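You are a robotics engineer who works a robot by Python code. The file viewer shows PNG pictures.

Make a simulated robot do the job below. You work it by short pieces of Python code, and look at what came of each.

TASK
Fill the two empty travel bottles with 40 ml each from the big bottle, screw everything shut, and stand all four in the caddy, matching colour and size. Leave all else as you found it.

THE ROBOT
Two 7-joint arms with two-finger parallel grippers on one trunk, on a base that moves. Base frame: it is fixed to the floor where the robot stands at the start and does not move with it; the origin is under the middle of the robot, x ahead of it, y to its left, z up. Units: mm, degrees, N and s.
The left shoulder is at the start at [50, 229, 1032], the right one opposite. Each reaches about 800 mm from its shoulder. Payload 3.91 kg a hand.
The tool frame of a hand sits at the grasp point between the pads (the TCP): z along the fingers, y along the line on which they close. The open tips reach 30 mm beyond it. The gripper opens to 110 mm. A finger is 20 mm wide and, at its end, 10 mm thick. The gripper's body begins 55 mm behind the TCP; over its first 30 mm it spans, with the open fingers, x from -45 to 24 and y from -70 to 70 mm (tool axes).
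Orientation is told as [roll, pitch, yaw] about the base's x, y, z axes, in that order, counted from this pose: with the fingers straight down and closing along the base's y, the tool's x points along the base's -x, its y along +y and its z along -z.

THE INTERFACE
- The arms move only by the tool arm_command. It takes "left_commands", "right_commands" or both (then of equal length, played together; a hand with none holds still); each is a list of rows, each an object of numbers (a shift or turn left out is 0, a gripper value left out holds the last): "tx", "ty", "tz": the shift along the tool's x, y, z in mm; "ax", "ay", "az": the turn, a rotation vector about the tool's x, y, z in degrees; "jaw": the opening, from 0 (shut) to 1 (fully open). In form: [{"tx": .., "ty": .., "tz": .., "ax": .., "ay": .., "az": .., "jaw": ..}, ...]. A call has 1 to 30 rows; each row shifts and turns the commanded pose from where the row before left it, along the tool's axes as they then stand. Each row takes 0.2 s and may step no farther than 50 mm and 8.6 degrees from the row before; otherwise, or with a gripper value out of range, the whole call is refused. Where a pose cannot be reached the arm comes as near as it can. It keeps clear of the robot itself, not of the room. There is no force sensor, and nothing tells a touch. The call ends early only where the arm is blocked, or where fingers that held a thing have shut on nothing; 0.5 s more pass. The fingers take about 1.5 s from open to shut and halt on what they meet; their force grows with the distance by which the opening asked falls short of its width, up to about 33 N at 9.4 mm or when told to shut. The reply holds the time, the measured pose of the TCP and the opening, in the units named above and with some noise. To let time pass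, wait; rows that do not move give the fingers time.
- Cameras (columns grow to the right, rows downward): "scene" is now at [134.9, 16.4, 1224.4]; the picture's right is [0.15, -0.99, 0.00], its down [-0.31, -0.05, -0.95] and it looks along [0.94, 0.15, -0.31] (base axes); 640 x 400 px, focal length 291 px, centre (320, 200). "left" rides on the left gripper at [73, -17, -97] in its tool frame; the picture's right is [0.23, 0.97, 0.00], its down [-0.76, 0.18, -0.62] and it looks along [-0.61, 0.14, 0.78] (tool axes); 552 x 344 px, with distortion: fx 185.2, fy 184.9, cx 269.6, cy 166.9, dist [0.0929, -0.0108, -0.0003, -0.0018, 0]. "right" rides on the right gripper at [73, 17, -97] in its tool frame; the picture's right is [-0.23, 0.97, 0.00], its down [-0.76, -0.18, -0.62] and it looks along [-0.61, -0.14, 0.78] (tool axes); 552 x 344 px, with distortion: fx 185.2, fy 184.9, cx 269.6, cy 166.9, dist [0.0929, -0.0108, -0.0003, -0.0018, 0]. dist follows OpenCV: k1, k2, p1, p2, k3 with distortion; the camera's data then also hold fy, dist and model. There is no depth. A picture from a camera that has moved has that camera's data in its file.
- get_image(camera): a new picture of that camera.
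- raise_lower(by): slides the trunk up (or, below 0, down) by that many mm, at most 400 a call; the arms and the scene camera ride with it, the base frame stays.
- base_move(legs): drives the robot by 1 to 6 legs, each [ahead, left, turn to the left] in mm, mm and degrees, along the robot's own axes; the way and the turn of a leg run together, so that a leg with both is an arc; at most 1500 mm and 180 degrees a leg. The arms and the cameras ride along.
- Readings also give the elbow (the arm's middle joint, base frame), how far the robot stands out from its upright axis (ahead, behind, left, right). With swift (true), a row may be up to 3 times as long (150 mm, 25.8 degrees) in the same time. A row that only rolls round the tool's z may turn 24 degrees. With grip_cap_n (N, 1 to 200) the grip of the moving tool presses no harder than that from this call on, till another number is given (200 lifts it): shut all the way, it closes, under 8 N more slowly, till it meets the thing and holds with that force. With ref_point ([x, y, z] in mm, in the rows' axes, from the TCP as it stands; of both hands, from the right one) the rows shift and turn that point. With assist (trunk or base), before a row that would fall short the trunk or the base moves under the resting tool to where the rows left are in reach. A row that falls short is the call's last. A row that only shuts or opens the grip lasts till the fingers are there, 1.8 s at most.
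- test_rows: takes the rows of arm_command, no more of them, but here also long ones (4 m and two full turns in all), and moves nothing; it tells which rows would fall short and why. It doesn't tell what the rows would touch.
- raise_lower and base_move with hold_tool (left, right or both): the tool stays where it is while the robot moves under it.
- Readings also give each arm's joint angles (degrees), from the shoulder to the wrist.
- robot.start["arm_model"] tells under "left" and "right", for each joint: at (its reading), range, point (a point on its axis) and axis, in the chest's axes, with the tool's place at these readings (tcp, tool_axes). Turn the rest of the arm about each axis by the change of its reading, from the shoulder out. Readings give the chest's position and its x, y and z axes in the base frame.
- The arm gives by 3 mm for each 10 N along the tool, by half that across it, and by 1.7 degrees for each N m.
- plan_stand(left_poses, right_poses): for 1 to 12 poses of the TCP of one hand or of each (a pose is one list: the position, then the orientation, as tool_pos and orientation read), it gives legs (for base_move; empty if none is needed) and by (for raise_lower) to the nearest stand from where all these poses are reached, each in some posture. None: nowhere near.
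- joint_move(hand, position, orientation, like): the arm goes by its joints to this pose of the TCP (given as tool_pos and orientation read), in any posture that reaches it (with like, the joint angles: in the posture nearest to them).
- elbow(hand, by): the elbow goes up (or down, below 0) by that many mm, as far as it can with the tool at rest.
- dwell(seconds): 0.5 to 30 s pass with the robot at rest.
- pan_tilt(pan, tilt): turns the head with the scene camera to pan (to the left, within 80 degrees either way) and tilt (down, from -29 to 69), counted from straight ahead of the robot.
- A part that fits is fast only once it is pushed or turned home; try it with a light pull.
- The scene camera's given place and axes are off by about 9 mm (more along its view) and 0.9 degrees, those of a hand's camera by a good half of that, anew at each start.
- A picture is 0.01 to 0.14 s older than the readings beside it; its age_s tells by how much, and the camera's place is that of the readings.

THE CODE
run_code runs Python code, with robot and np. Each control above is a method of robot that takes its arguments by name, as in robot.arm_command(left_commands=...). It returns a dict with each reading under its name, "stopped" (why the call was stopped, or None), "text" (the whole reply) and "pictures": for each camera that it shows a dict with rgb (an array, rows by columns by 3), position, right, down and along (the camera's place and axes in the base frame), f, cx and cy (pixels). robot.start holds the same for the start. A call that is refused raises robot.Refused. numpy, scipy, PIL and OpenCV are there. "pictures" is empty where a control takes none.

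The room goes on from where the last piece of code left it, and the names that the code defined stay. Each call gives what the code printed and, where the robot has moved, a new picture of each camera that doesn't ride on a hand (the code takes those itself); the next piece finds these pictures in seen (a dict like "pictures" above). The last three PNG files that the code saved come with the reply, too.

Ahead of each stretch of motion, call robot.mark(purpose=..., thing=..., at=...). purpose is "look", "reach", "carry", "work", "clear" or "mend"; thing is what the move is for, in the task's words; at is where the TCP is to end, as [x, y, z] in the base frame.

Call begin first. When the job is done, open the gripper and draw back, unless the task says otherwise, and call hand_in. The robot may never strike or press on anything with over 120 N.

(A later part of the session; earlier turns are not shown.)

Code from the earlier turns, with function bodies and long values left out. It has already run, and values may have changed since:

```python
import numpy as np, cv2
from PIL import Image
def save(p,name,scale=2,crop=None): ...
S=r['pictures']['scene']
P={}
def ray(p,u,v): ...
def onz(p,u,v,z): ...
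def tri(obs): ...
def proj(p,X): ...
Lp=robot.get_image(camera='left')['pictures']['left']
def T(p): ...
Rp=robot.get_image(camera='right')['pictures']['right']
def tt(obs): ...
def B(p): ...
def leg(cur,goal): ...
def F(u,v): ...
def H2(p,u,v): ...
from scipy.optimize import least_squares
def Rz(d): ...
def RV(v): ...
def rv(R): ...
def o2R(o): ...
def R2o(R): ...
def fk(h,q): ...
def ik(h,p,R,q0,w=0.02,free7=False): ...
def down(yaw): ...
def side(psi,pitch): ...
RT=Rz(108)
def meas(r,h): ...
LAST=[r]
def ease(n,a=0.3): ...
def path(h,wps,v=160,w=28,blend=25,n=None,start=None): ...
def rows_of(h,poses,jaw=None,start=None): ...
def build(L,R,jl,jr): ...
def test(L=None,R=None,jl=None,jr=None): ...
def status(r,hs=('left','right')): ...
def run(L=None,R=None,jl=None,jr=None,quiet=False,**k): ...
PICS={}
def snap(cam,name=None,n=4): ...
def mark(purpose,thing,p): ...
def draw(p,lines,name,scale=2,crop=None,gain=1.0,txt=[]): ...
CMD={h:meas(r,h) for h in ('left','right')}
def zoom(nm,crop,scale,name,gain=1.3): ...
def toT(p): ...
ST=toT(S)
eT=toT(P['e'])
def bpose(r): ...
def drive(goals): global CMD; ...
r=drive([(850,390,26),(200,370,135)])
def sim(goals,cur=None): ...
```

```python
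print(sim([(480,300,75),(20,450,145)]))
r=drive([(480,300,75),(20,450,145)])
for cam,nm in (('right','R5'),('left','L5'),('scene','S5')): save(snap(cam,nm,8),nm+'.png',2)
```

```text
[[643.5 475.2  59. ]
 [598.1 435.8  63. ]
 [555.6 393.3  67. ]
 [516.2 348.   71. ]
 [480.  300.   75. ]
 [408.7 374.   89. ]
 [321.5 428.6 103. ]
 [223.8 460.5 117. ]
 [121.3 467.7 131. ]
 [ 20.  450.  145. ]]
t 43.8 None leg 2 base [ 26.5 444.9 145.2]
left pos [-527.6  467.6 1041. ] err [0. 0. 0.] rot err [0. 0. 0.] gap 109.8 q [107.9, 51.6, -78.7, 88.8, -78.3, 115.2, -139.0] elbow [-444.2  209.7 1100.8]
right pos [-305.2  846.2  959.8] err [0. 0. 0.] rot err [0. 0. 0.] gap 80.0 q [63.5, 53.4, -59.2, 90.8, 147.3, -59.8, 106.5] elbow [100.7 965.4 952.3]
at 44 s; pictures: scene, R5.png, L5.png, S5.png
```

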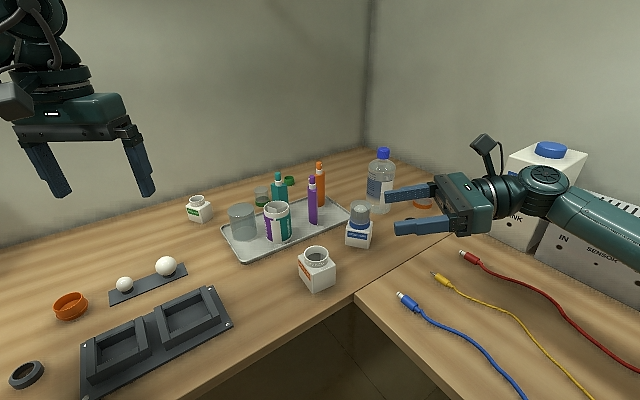

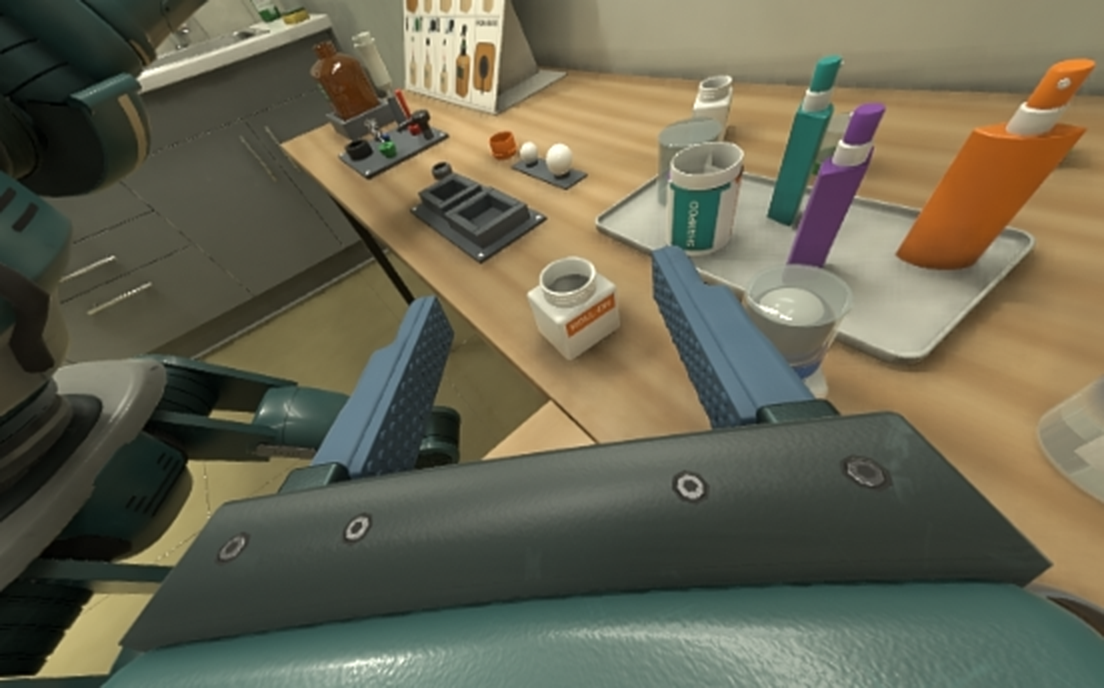

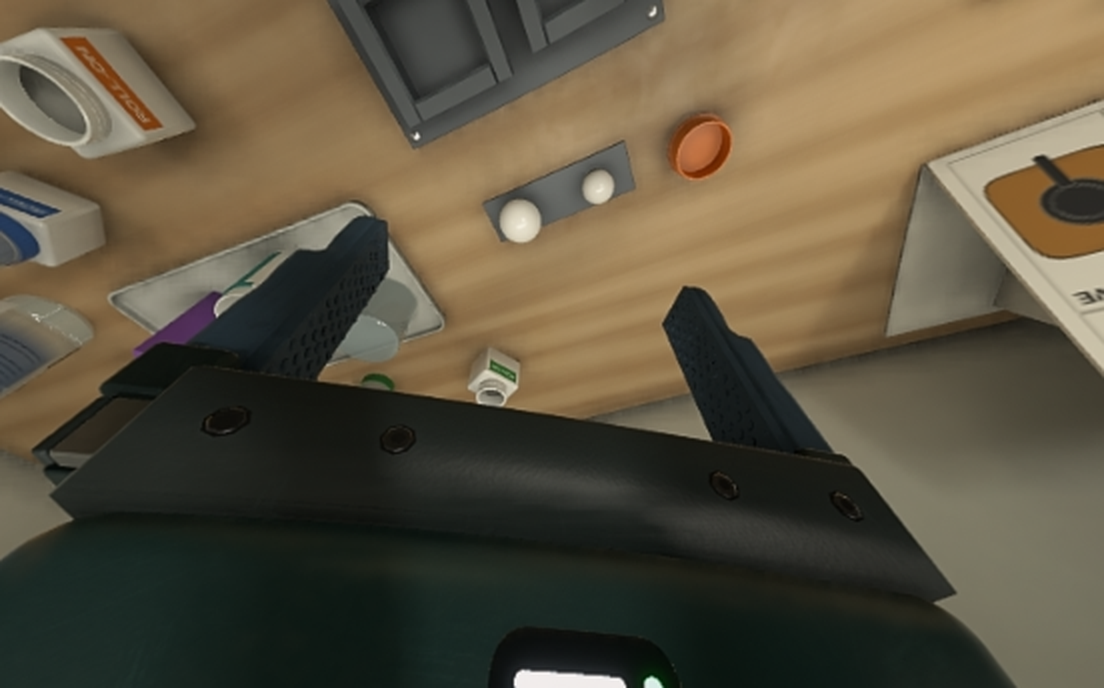

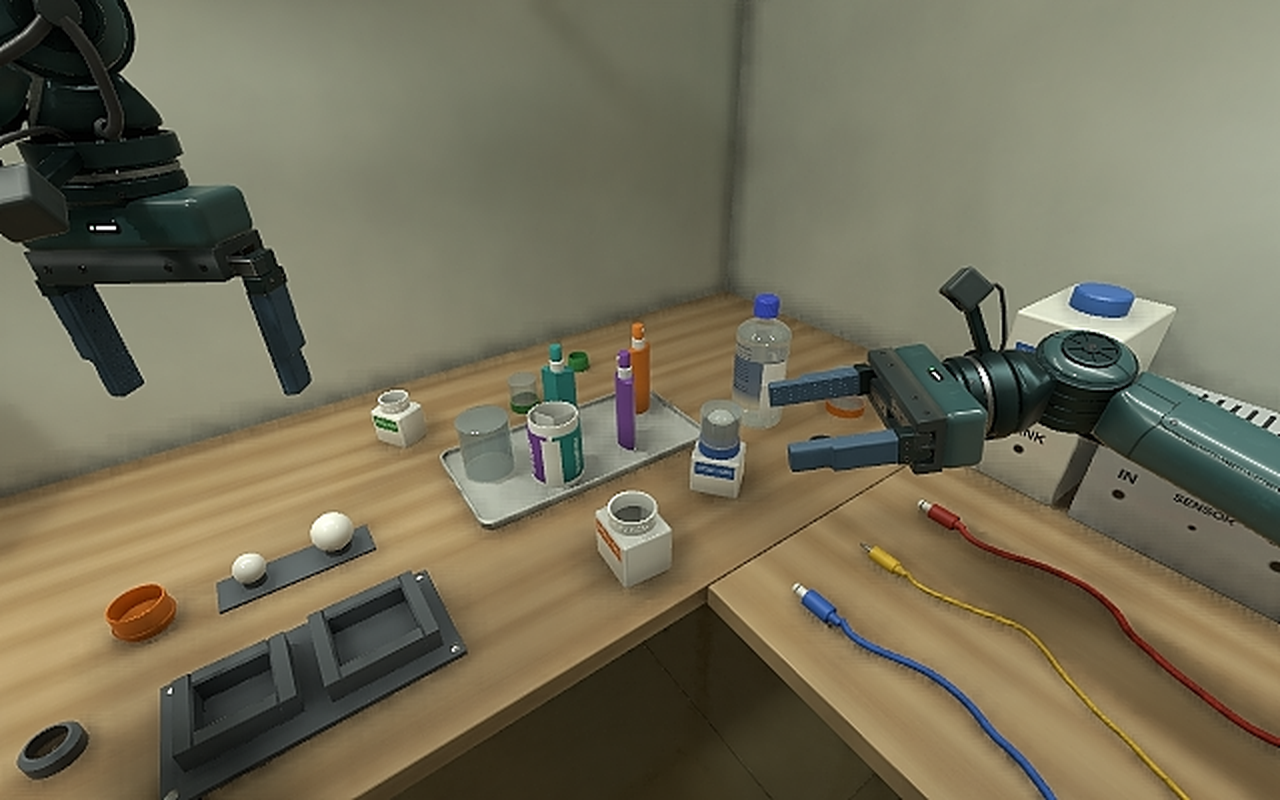

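```python
np.set_printoptions(precision=2,suppress=True)
def camR(p):
    M=np.stack([p['right'],p['down'],p['along']],1);U,_,V=np.linalg.svd(M);return U@V
for a,b in (('L0','R1'),('L2','R2'),('L4','R4'),('L5','R5')):
    A,Bb=PICS[a],PICS[b];print(camR(A).T@(Bb['position']-A['position']),np.linalg.norm(Bb['position']-A['position']),rv(camR(A).T@camR(Bb)),A['position'][2],Bb['position'][2],'|',np.linalg.norm(Bb['meas']['left'][0]-Bb['meas']['right'][0]))
for nm,p in PICS.items():
    if p['cam']!='scene':
        t,R=p['meas'][p['cam']];print(nm,R.T@(p['position']-t),(R.T@p['along'])*100,(R.T@p['right'])*100)
zoom('S5',(335,135,435,255),9,'z1.png',1.2)
```

```text
[-517.59  -50.63   73.95] 525.2962021564593 [ 65.22  -7.06 115.83] 1138.6 1049.9 | 444.41270233871586
[-518.94  -49.89   72.81] 526.3881552618751 [ 64.9   -7.16 115.7 ] 1139.3 1050.9 | 446.7150881714205
[-519.95  -50.57   73.27] 527.5185210018698 [ 65.14  -7.12 115.78] 1138.8 1050.5 | 447.97813562717545
[-519.55  -51.59   73.76] 527.2885452956474 [ 65.21  -7.03 115.67] 1138.7 1049.6 | 446.4990257548163
L0 [ 72.32 -17.87 -97.4 ] [-60.61  14.12  78.29] [22.87 97.36  0.13]
R0 [ 73.03  18.38 -98.6 ] [-60.69 -14.26  78.19] [-22.85  97.36   0.03]
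R1 [ 74.05  18.03 -98.45] [-60.55 -13.98  78.35] [-22.7   97.38  -0.16]
R2 [ 74.8   17.45 -98.87] [-60.92 -14.16  78.04] [-22.58  97.42   0.05]
L2 [ 73.27 -18.5  -98.  ] [-60.54  14.18  78.32] [22.72 97.39 -0.07]
R4 [ 75.1   17.28 -97.82] [-60.77 -14.1   78.15] [-22.75  97.38  -0.12]
L4 [ 72.86 -17.43 -97.8 ] [-60.61  14.07  78.28] [22.72 97.38  0.1 ]
R5 [ 73.81  16.77 -97.64] [-60.71 -14.37  78.15] [-22.63  97.41   0.33]
L5 [ 74.16 -16.32 -97.73] [-60.61  13.97  78.3 ] [22.84 97.36  0.31]
at 44 s; pictures: z1.png
```

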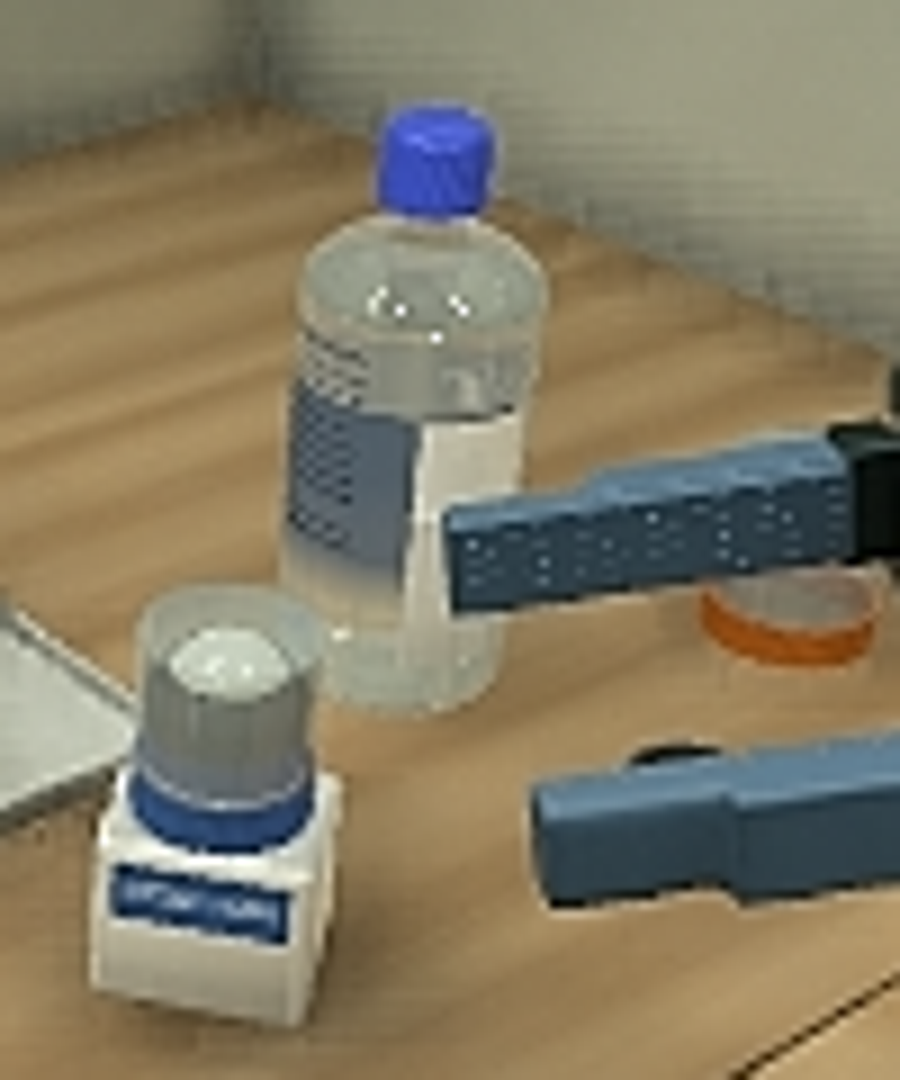

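```python
def mount(h):
    s=1 if h=='left' else -1
    al=np.array([-0.607,0.1414*s,0.782]);ri=np.array([0.2270*s,0.9739,0]);al/=np.linalg.norm(al);ri-=al*(ri@al);ri/=np.linalg.norm(ri)
    return np.array([73.45,-17.2*s,-97.45]),np.stack([ri,np.cross(al,ri),al],1)
def addpic(nm,p,cam,like=None):
    p=toT(p);p['cam']=cam
    if like: p['meas']=PICS[like]['meas']
    PICS[nm]=p
addpic('f',P['f'],'scene','L0');addpic('Ss',S,'scene');addpic('Ls',Lp,'left');addpic('Rs',Rp,'right')
OBS=[]
def ob(nm,org,s,d):
    for k,(X,Y) in d.items(): OBS.append((nm,k,org[0]+X/s-.5,org[1]+Y/s-.5))
ob('L0',(190,100),8,dict(wt=(112,335),pt=(624,440),ut=(1090,543),wr=(790,785),pr=(661,762),ur=(527,739),FL=(880,680),FR=(323,578)))
ob('R0',(392,65),8,dict(wt=(466,523),pt=(1113,408),wr=(895,775),pr=(704,802),ur=(522,826),FL=(950,632)))
ob('f',(90,145),8,dict(wt=(990,399),pt=(549,400),ut=(108,392),wr=(579,274),pr=(717,273),ur=(858,271),FL=(497,396),FR=(1082,397),BR=(1127,305),dt=(961,96)))
ob('R1',(280,28),10,dict(ut=(127,80),wt=(254,412),dt=(1019,116),wr=(760,226),FL=(624,329),FR=(853,608),BR=(1083,549)))
ob('S2',(165,168),8,dict(ut=(90,535),pt=(645,545),wt=(1201,547),dt=(963,80),wr=(475,274),pr=(638,275),ur=(805,274),FL=(377,413),FR=(1080,417),BR=(1092,297)))
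ob('R2',(220,72),8,dict(ut=(175,83),pt=(156,301),wt=(121,600),dt=(959,264),wr=(815,205),FL=(714,272),FR=(855,672)))
ob('L2',(90,0),8,dict(ut=(1013,316),dt=(214,1091),wr=(1007,1094),FL=(1144,977),FR=(315,777)))
ob('S5',(0,0),2,dict(b1=(249,568.5),b2=(331.5,531.5),s1=(455,649),s2=(421,577)))
ob('L5',(0,0),2,dict(b1=(598.5,187),b2=(520.5,221),s2=(416,136),s3=(653,12)))
ob('R5',(0,0),2,dict(b1=(529,152),b2=(560,159),s1=(481,253),s2=(539,217)))
ob('Ls',(0,0),2,dict(b1=(615.5,308),b2=(578,354),s1=(416,312),s2=(491,344),s3=(583,207),s4=(491,150)))
ob('Rs',(0,0),2,dict(b2=(1054,271),s1=(827,295),s3=(1077,108),s4=(960,105)))
ob('Ss',(100,160),4,dict(b1=(306,550),b2=(407,475),s1=(703,535),s3=(319,706),s4=(459,774)))
FOBS=[]  # (hand, gap, sx, sy, u, v)
def fob(h,gap,sy,org,s,a,b):
    for sx,q in ((1,a),(-1,b)):
        if q: FOBS.append((h,gap,sx,sy,org[0]+q[0]/s-.5,org[1]+q[1]/s-.5))
fob('left',110,-1,(120,95),6,(441,92),(444,245));fob('left',110,1,(320,130),6,(133,79),(67,191))
fob('right',110,-1,(125,140),6,(443,71),(511,180));fob('right',110,1,(340,110),6,(48,65),(46,203))
fob('right',80,-1,(140,140),6,(466,47),(522,158));fob('right',80,1,(315,115),6,(64,61),(68,196))
SC={'left':np.array([(226,421),(397.5,439),(724.5,485.5),(846,505)])/2-.5,'right':np.array([(232.5,548),(357.5,528.5),(690,487),(866,473)])/2-.5}
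SCS=[('f','right',np.array([(720,74),(770,73),(892,72),(942,70)])[::-1]/2-.5),('f','left',np.array([(24,189),(59,189),(148,188),(185,188)])[::-1]/2-.5)]
def setpose(p,pos,R):
    q=dict(p);q['position']=pos;q['right'],q['down'],q['along']=R.T;return q
CAL={c_:np.zeros(6) for c_ in ('scene','left','right')};DP={}
def fixp(p,cal,d=np.zeros(6)):
    R=camR(p);return setpose(p,p['position']+R@cal[:3]+d[:3],RV(d[3:])@R@RV(cal[3:]))
def toolcam(h,cal=None,base=None):
    cal=CAL[h] if cal is None else cal;t,R=mount(h)
    return setpose(base or PICS['L0' if h=='left' else 'R0'],t+R@cal[:3],R@RV(cal[3:]))
def cam(nm): return fixp(PICS[nm],CAL[PICS[nm]['cam']],DP.get(nm,np.zeros(6)))
PT={};EXTRA=[]
def bundle(show=True):
    global GP
    pics=sorted({o[0] for o in OBS});pts=sorted({o[1] for o in OBS})
    for k in pts:
        if k not in PT: PT[k]=tri([(cam(o[0]),o[2],o[3]) for o in OBS if o[1]==k])[0]
    cams=('scene','left','right')
    def un(x):
        cal={c_:x[6*i:6*i+6] for i,c_ in enumerate(cams)};g=x[18:25]
        dp={n:x[25+6*i:31+6*i] for i,n in enumerate(pics)};o=25+6*len(pics)
        return cal,g,dp,{k:x[o+3*i:o+3*i+3] for i,k in enumerate(pts)}
    def res(x,rep=False):
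        cal,g,dp,pt=un(x);out=[];cs={n:fixp(PICS[n],cal[PICS[n]['cam']],dp[n]) for n in pics}
        for n in pics:
            oo=[o for o in OBS if o[0]==n];e=proj(cs[n],np.array([pt[o[1]] for o in oo]))-np.array([o[2:] for o in oo]);out.append(e.ravel()/0.3)
            out.append(dp[n]/np.array([.7,.7,.7,.12,.12,.12]))
            if rep: print(n,'rms',round(float(np.sqrt((e**2).mean())),2),'dp',dp[n])
        for h in ('left','right'):
            tc=toolcam(h,cal[h]);oo=[o for o in FOBS if o[0]==h]
            e=proj(tc,np.array([[o[2]*g[0],o[3]*(o[1]/2+g[6]),g[1]] for o in oo]))-np.array([o[4:] for o in oo]);out.append(e.ravel()/0.3)
            scr=np.array([[g[2],y,g[3]] for y in (-g[4],-g[5],g[5],g[4])]);e2=proj(tc,scr)-SC[h];out.append(e2.ravel()/0.5)
            if rep: print(h,'finger',e.ravel(),'screw',e2.ravel())
        for n,h,uv in SCS:
            t,R=PICS[n]['meas'][h];e=proj(cs[n],scr@R.T+t)-uv;out.append(e.ravel()/1.5)
            if rep: print('scs',e.ravel())
        out.append(cal['scene']/np.array([6,6,9,.7,.7,.7]))
        for h in ('left','right'): out.append(cal[h]/np.array([3.5,3.5,5,.4,.4,.4]))
        out.append((g-np.array([10,30,24,-63,50,28,0]))/np.array([.5,.4,3,6,10,10,.3]))
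        for fn in EXTRA: out.append(np.atleast_1d(fn(cal,cs,pt)))
        return np.concatenate(out)
    x0=np.concatenate([CAL[c_] for c_ in cams]+[np.array([10,30,24,-63,50,28,0.])]+[DP.get(n,np.zeros(6)) for n in pics]+[PT[k] for k in pts])
    s=least_squares(res,x0,loss='soft_l1',f_scale=2,x_scale='jac',max_nfev=30)
    cal,g,dp,pt=un(s.x);CAL.update(cal);DP.update(dp);PT.update(pt);GP=g
    sd=np.sqrt(np.diag(np.linalg.inv(s.jac.T@s.jac)));csd,_,_,psd=un(sd)
    if show: res(s.x,True)
    for c_ in cams: print(c_,cal[c_],'+-',csd[c_])
    print('g',g)
    for k in pts: print(k,pt[k],psd[k])
bundle()
```

```text
L0 rms 0.13 dp [-0.24  0.41  0.23  0.07 -0.06  0.04]
L2 rms 0.15 dp [-0.11  0.09  0.36 -0.07 -0.04  0.02]
L5 rms 0.14 dp [ 0.21  0.07  0.34  0.03 -0.03  0.  ]
Ls rms 0.16 dp [ 0.16  0.28  0.1   0.04  0.   -0.03]
R0 rms 0.15 dp [ 0.    0.02 -0.05 -0.08  0.12 -0.02]
R1 rms 0.26 dp [-0.2  -0.23 -0.3  -0.07 -0.03 -0.02]
R2 rms 0.16 dp [-0.03  0.1  -0.18  0.01  0.07 -0.01]
R5 rms 0.33 dp [ 0.08  0.31 -0.15  0.05  0.03 -0.02]
Rs rms 0.25 dp [-0.58  0.06 -0.13 -0.01 -0.02  0.05]
S2 rms 0.25 dp [ 0.17 -0.27  0.1  -0.01 -0.04 -0.04]
S5 rms 0.15 dp [-0.09 -0.42 -0.06 -0.11 -0.    0.06]
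Ss rms 0.15 dp [ 0.18 -0.31 -0.1  -0.04 -0.04  0.02]
f rms 0.18 dp [ 0.28 -0.17 -0.07 -0.04 -0.05 -0.03]
left finger [-0.08  0.28  0.28 -1.   -0.1  -0.19  0.11  0.21] screw [-0.1  -0.01  0.21  0.22 -0.23 -0.21 -0.09  0.21]
right finger [ 0.38 -0.42 -0.24 -0.04  0.25 -0.37 -0.27  0.03  0.02 -0.05  0.03  0.44
 -0.17  0.25  0.25  0.21] screw [-0.15  0.11 -0.21 -0.08  0.26 -0.05 -0.21 -0.13]
scs [ 0.38  0.19  0.17 -0.42 -0.03  0.04 -0.04 -0.06]
scs [ 0.08 -0.19  0.21  0.06  0.08  0.15 -0.69  0.39]
scene [  8.23   4.97 -19.75  -0.96  -0.8    0.51] +- [0.97 1.13 1.11 0.13 0.12 0.12]
left [ 0.48  1.13  3.17 -0.14  0.04 -0.12] +- [0.24 0.41 0.71 0.11 0.1  0.08]
right [-1.14 -4.93  3.74  0.1  -0.21  0.01] +- [0.2  0.39 0.71 0.09 0.07 0.06]
g [  9.49  29.53  22.24 -63.15  46.24  25.4    0.46]
BR [1675.45  666.01  759.94] [1.3  1.08 1.39]
FL [1620.49  861.39  758.88] [1.01 1.05 1.25]
FR [1622.81  666.22  759.45] [0.89 0.82 1.13]
b1 [-567.97  431.7   820.16] [0.98 0.78 1.27]
b2 [-568.87  501.51  825.1 ] [0.99 0.8  1.19]
dt [1649.63  691.96  854.05] [0.82 0.8  0.93]
pr [1647.44  788.72  790.25] [1.59 1.21 1.49]
pt [1469.04  731.66  867.2 ] [0.67 0.65 0.89]
s1 [-394.65  556.08  804.64] [0.76 0.85 1.14]
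s2 [-484.7   555.58  804.26] [0.83 0.85 1.14]
s3 [-483.05  369.51  803.66] [0.79 0.74 1.17]
s4 [-392.88  370.91  803.42] [0.79 0.75 1.23]
ur [1647.45  741.89  790.81] [1.56 1.08 1.47]
ut [1467.98  841.72  870.22] [0.62 0.71 0.94]
wr [1647.42  834.76  789.92] [1.   0.98 1.16]
wt [1470.11  622.1   867.31] [0.6  0.55 0.77]
at 44 s; pictures: none, as the robot has not moved
```

```python
def Z(nm,org,s,X,Y): return (cam(nm),org[0]+X/s-.5,org[1]+Y/s-.5)
print('cap',tri([Z('Ss',(215,160),8,834,162),Z('S5',(335,135),9,437,163),Z('R4',(70,0),12,657,175)]))
print('rollon ball',tri([Z('Ss',(215,160),8,848,425),Z('S5',(335,135),9,229,665),Z('R5',(0,0),2,793,308)]))
print('rollon top',tri([Z('S5',(335,135),9,230,632),Z('R5',(0,0),2,798,294)]))
for n_,uv in {'tank FR bottom':(1056,506),'ring':(819,440),'clear cap':(845,410),'corner':(709,585)}.items(): print(n_,onz(*Z('S5',(0,0),2,*uv),800))
addpic('a',P['a'],'scene')
print('tank FL',onz(*Z('a',(0,130),6,432,517),800),onz(*Z('a',(0,130),6,637,475),800), 'top',tri([Z('a',(0,130),6,276,160),Z('S5',(0,0),2,1019,311)]))
def circ(c,r,R=np.eye(3),n=48):
    a=np.linspace(0,2*np.pi,n+1);return np.array(c)+np.stack([r*np.cos(a),r*np.sin(a),0*a],1)@R.T
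def sil(p,base,prof,R=np.eye(3),col=(0,255,0),rings=(0,-1)):
    base=np.array(base,float);o=R.T@(p['position']-base);D=np.hypot(o[0],o[1]);az=np.arctan2(o[1],o[0]);out=[]
    for sg in (1,-1):
        pts=[]
        for h_,r_ in prof:
            a=az+sg*np.arccos(min(1,r_/D));pts.append(base+R@[r_*np.cos(a),r_*np.sin(a),h_])
        out.append((np.array(pts),col))
    for i in rings: out.append((circ(base+R[:,2]*prof[i][0],prof[i][1],R),col))
    return out
def mosaic(ims,name,cols=None):
    cols=cols or len(ims);H=max(i.shape[0] for i in ims);rows=[]
    for k in range(0,len(ims),cols):
        H=max(i.shape[0] for i in ims[k:k+cols]);rows.append(np.hstack([np.pad(i,((0,H-i.shape[0]),(0,0),(0,0))) for i in ims[k:k+cols]]))
    W_=max(i.shape[1] for i in rows);Image.fromarray(np.vstack([np.pad(i,((0,0),(0,W_-i.shape[1]),(0,0))) for i in rows])).save(name)
def view(nm,fn,crop,scale,gain=1.2,name='/tmp/t.png'):
    p=cam(nm) if isinstance(nm,str) else nm;return draw(p,fn(p) if fn else [],name,scale,crop,gain)
c0=tri([Z('Ss',(215,160),8,834,162),Z('S5',(335,135),9,437,163),Z('R4',(70,0),12,657,175)])[0]
fn=lambda p:sil(p,[c0[0],c0[1],800],[(0,26),(5,31),(130,31),(148,12),(154,12),(154,14),(174,14)],rings=(1,2,-1))
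mosaic([view('S5',fn,(355,135,415,225),7),view('Ss',fn,(295,168,345,238),9),view('L5',fn,(0,130,70,220),7),view('R5',fn,(492,170,552,260),7)],'z1.png',2)
```

```text
cap (array([-509.71,  995.15,  951.08]), [0.3, 0.4, 0.5])
rollon ball (array([-436.83,  866.1 ,  883.61]), [0.7, 0.4, 0.7])
rollon top (array([-437.27,  865.72,  892.21]), [0.1, 0.1])
tank FR bottom [-203.73 1122.36  800.  ]
ring [-425.2 1018.5  800. ]
clear cap [-451.58 1099.39  800.  ]
corner [-330.64  764.62  800.  ]
tank FL [-296.21 1119.88  800.  ] [-210.34 1125.36  800.  ] top (array([-293.61, 1113.34,  986.83]), [0.5, 0.5])
at 44 s; pictures: t.png, z1.png
```

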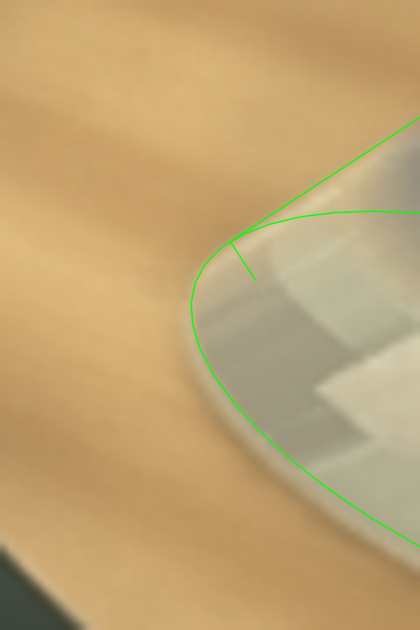

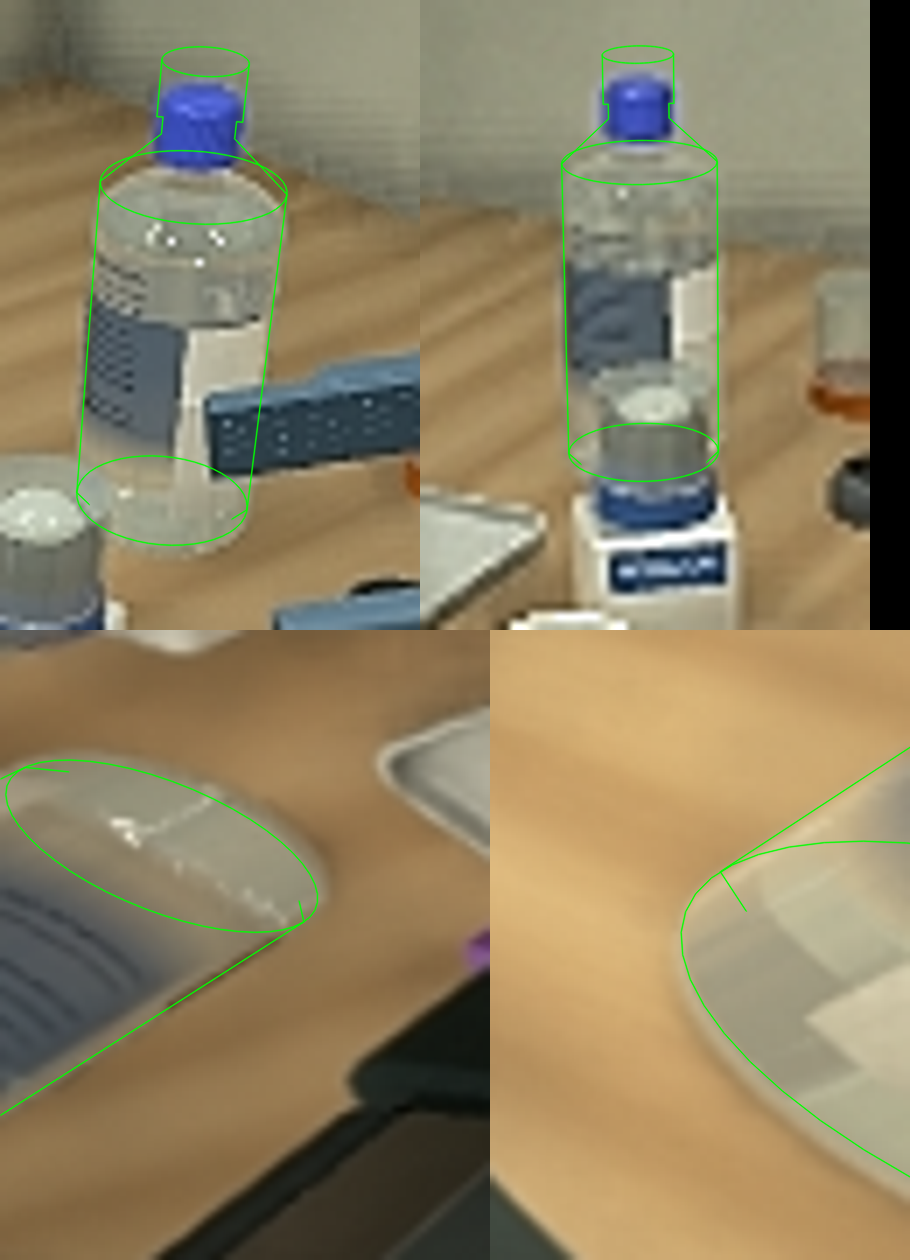

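```python
def draw(p,lines,name,scale=2,crop=None,gain=1.0):
    im=np.clip(p.get('rgbf',p['rgb'])*gain,0,255).astype(np.uint8)
    x0,y0,x1,y1=crop or (0,0,im.shape[1],im.shape[0])
    im=np.array(Image.fromarray(im).crop((x0,y0,x1,y1)).resize((int((x1-x0)*scale),int((y1-y0)*scale)),Image.BICUBIC))
    for X,col in lines:
        uv=np.clip((proj(p,X)+0.5-[x0,y0])*scale-0.5,-1e4,1e4)
        if len(uv)==1: cv2.drawMarker(im,tuple(int(a) for a in uv[0].round()),col,cv2.MARKER_CROSS,9,1)
        else: cv2.polylines(im,[(uv*16).round().astype(np.int32)],False,col,1,cv2.LINE_AA,4)
    if name: Image.fromarray(im).save(name)
    return im
def view(nm,fn,crop,scale,gain=1.2,name=None):
    p=cam(nm) if isinstance(nm,str) else nm;return draw(p,fn(p) if fn else [],name,scale,crop,gain)
def toolfromcam(p):
    t,R=mount(p['cam']);Q=camR(p)@R.T;return p['position']-Q@t,Q
def resync(h,nm):
    a,A=toolfromcam(PICS[nm]);b,Bm=PICS[nm]['meas'][h];CMD[h]=((a+b)/2,A@RV(rv(A.T@Bm)/2))
resync('right','R5');resync('left','L5')
BIG0=np.array([-509.7,995.1,799.]);STAND_BIG=bpose(r)
Rg=side(170,10);G=BIG0+[0,0,80]-10*Rg[:,2]
pr=path('right',[(G-75*Rg[:,2],Rg)],v=150,w=28)
test(R=pr)
mark('reach','big bottle',G)
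r=run(R=pr,jr=92)
snap('right','R6',8);snap('scene','S6',8)
PB=[(0,26),(4,31),(115,31),(124,28),(131,20),(135,13),(141,13),(141,15),(161,15)]
view('R6',lambda p:sil(p,BIG0,PB,rings=(1,-1)),None,2.4,1.1,'z1.png');
```

```text
every row is in reach
NOTE None {"right joints allow a turn about the tool's z of": [60.0, -330.0]}
t 46.7
right pos [-429.56  980.97  894.4 ] err [-2.3   0.41  0.64] rot err [-0.03  0.11  0.1 ] gap 92.2 q [95.3, 42.8, -118.2, 86.7, 146.4, 21.4, 134.4] elbow [  31.47  958.43 1048.5 ]
at 47 s; pictures: scene, z1.png
```

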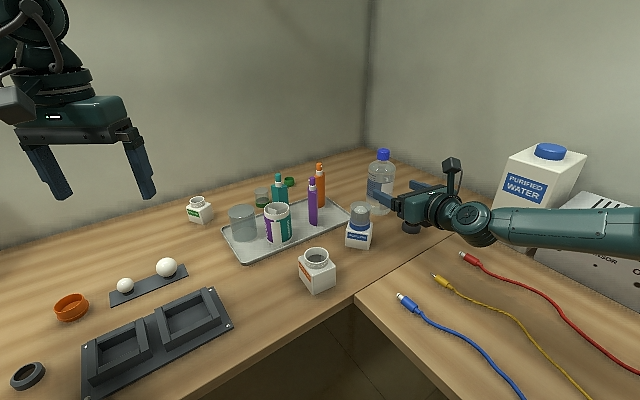

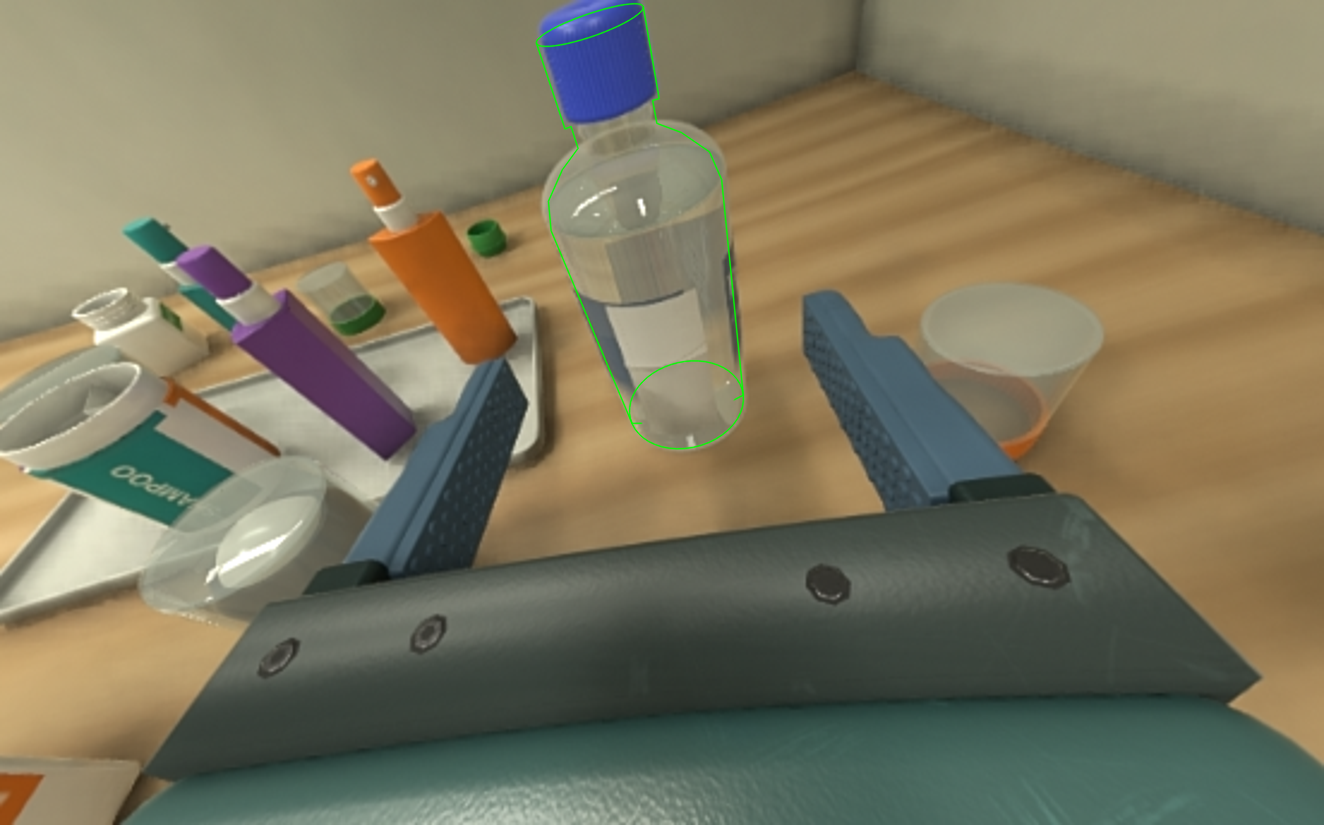

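```python
print(toolfromcam(PICS['R6'])[0]-CMD['right'][0])
pr=path('right',[(G+[1,0,0],Rg)],v=65);pr+=[pr[-1]]
r=run(R=pr,jr={len(pr)-1:0},grip_cap_n=28)
snap('right','R7',8);snap('scene','S7',8)
PB=[(0,27),(4,32),(118,32),(125,29.5),(131,22),(135,13),(141,13),(141,15),(162,15),(165,12)]
view('R7',lambda p:sil(p,BIG0,PB,rings=(1,2)),None,2.4,1.1,'z1.png');
```

```text
[-0.7  -0.55 -0.26]
NOTE None {"right joints allow a turn about the tool's z of": [70.0, -350.0]}
t 49.4
right pos [-500.43  993.59  879.7 ] err [-1.43  0.2  -1.04] rot err [-0.12  0.02  0.09] gap 64.1 q [86.0, 30.6, -107.6, 64.8, 139.0, 12.5, 138.7] elbow [ -30.37  936.13 1011.8 ]
at 49 s; pictures: scene, z1.png
```

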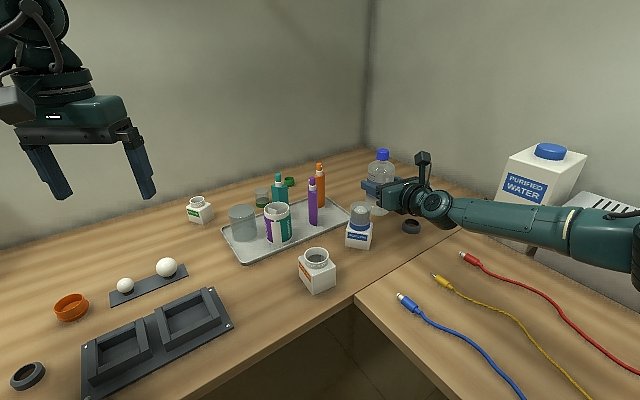

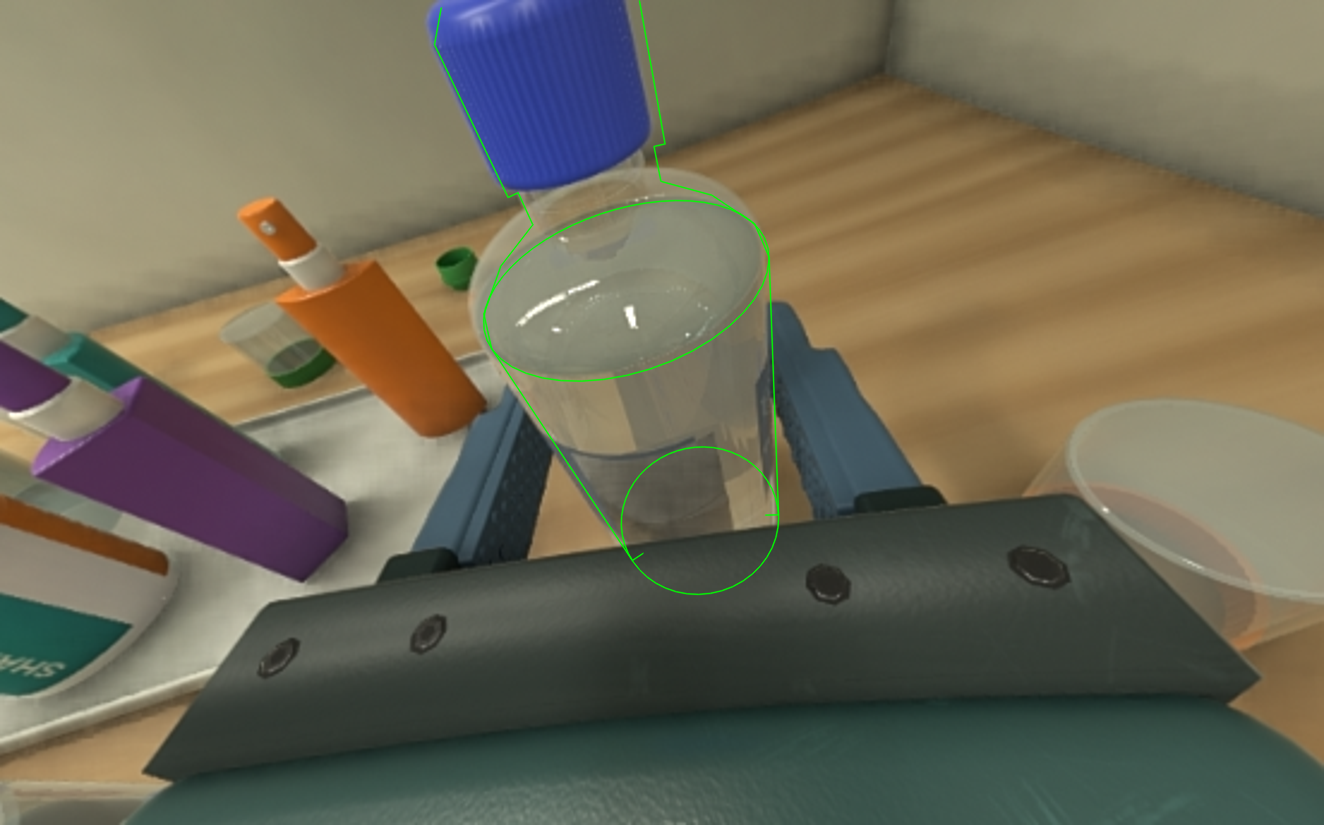

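```python
G_BIG0=CMD['right']
addpic('e',P['e'],'scene')
print('wood leg',onz(*Z('e',(0,0),2,561,671),0),'wood corner',onz(*Z('e',(0,0),2,534,356),800))
print('dark edge',[onz(*Z('L0',(0,0),2,u,v),756) for u,v in [(620,0),(935,92)]],[onz(*Z('R0',(0,0),2,u,v),756) for u,v in [(365,119),(770,0)]])
print(sim([(460,260,75),(800,300,22),(930,500,0)]))
pr=path('right',[(G+[3,0,45],Rg),([-340,940,975],side(190,10)),([-217,760,975],side(235.2,10))],v=140,w=28,blend=50)
test(R=pr)
mark('carry','big bottle',[1436,470,838])
r=run(R=pr)
snap('right','R8',8)
view('R8',None,None,2,1.1,'z1.png');
```

```text
wood leg [580.55 800.69   0.  ] wood corner [614.67 767.97 800.  ]
dark edge [array([1260.56,  741.99,  756.  ]), array([1256.48, 1011.12,  756.  ])] [array([1266.17,  150.53,  756.  ]), array([1262.52,  526.9 ,  756.  ])]
[[126.15 453.54 131.16]
 [225.1  437.79 117.12]
 [317.28 398.51 103.08]
 [397.17 338.04  89.04]
 [460.   260.    75.  ]
 [522.63 293.17  64.4 ]
 [590.29 314.26  53.8 ]
 [660.68 322.54  43.2 ]
 [731.38 317.73  32.6 ]
 [800.   300.    22.  ]
 [819.69 343.76  17.6 ]
 [842.68 385.89  13.2 ]
 [868.83 426.13   8.8 ]
 [898.   464.24   4.4 ]
 [930.   500.     0.  ]]
every row is in reach
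NOTE None {"right joints allow a turn about the tool's z of": [70.0, -310.0]}
t 53.0
right pos [-216.75  758.02  975.9 ] err [ 0.25 -1.98  0.9 ] rot err [ 0.01  0.01 -0.1 ] gap 64.1 q [64.9, 70.9, -65.8, 120.8, 154.1, -44.3, 106.9] elbow [186.56 959.72 988.3 ]
at 53 s; pictures: scene, z1.png
```

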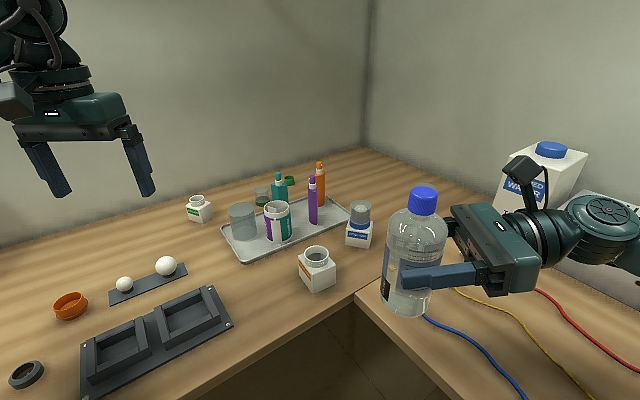

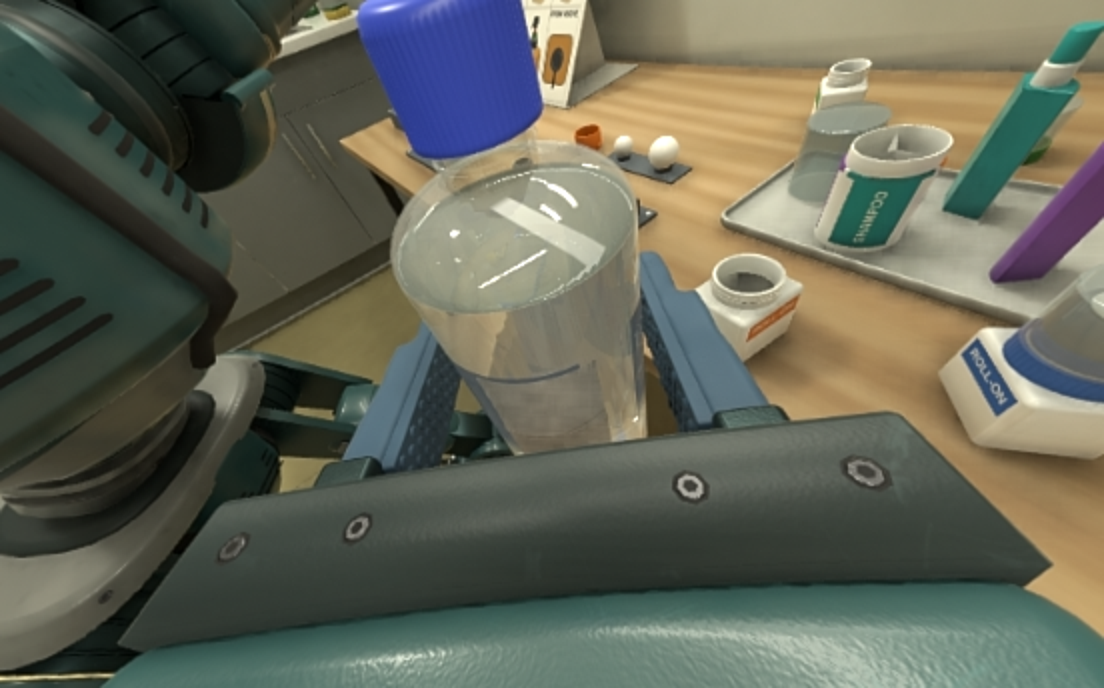

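```python
snap('scene','S8',8)
r=drive([(460,260,75),(800,300,22),(930,490,0)])
r=robot.pan_tilt(pan=4,tilt=38);LAST[0]=r
for c_,nm in (('right','R9'),('left','L9'),('scene','S9')): save(snap(c_,nm,8),nm+'.png',2)
```

```text
t 60.9 None leg 1 base [929.02 463.57  -2.1 ]
left pos [1402.91  743.83 1041.8 ] err [0. 0. 0.] rot err [0. 0. 0.] gap 109.8 q [107.9, 51.5, -78.5, 88.8, -78.4, 115.4, -138.9] elbow [1191.88  914.68 1101.4 ]
right pos [1300.51  331.19  974.9 ] err [0. 0. 0.] rot err [0. 0. 0.] gap 64.1 q [64.8, 70.9, -65.8, 120.7, 154.2, -44.5, 106.7] elbow [1069.05  -57.04  990.  ]
at 62 s; pictures: scene, R9.png, L9.png, S9.png
```

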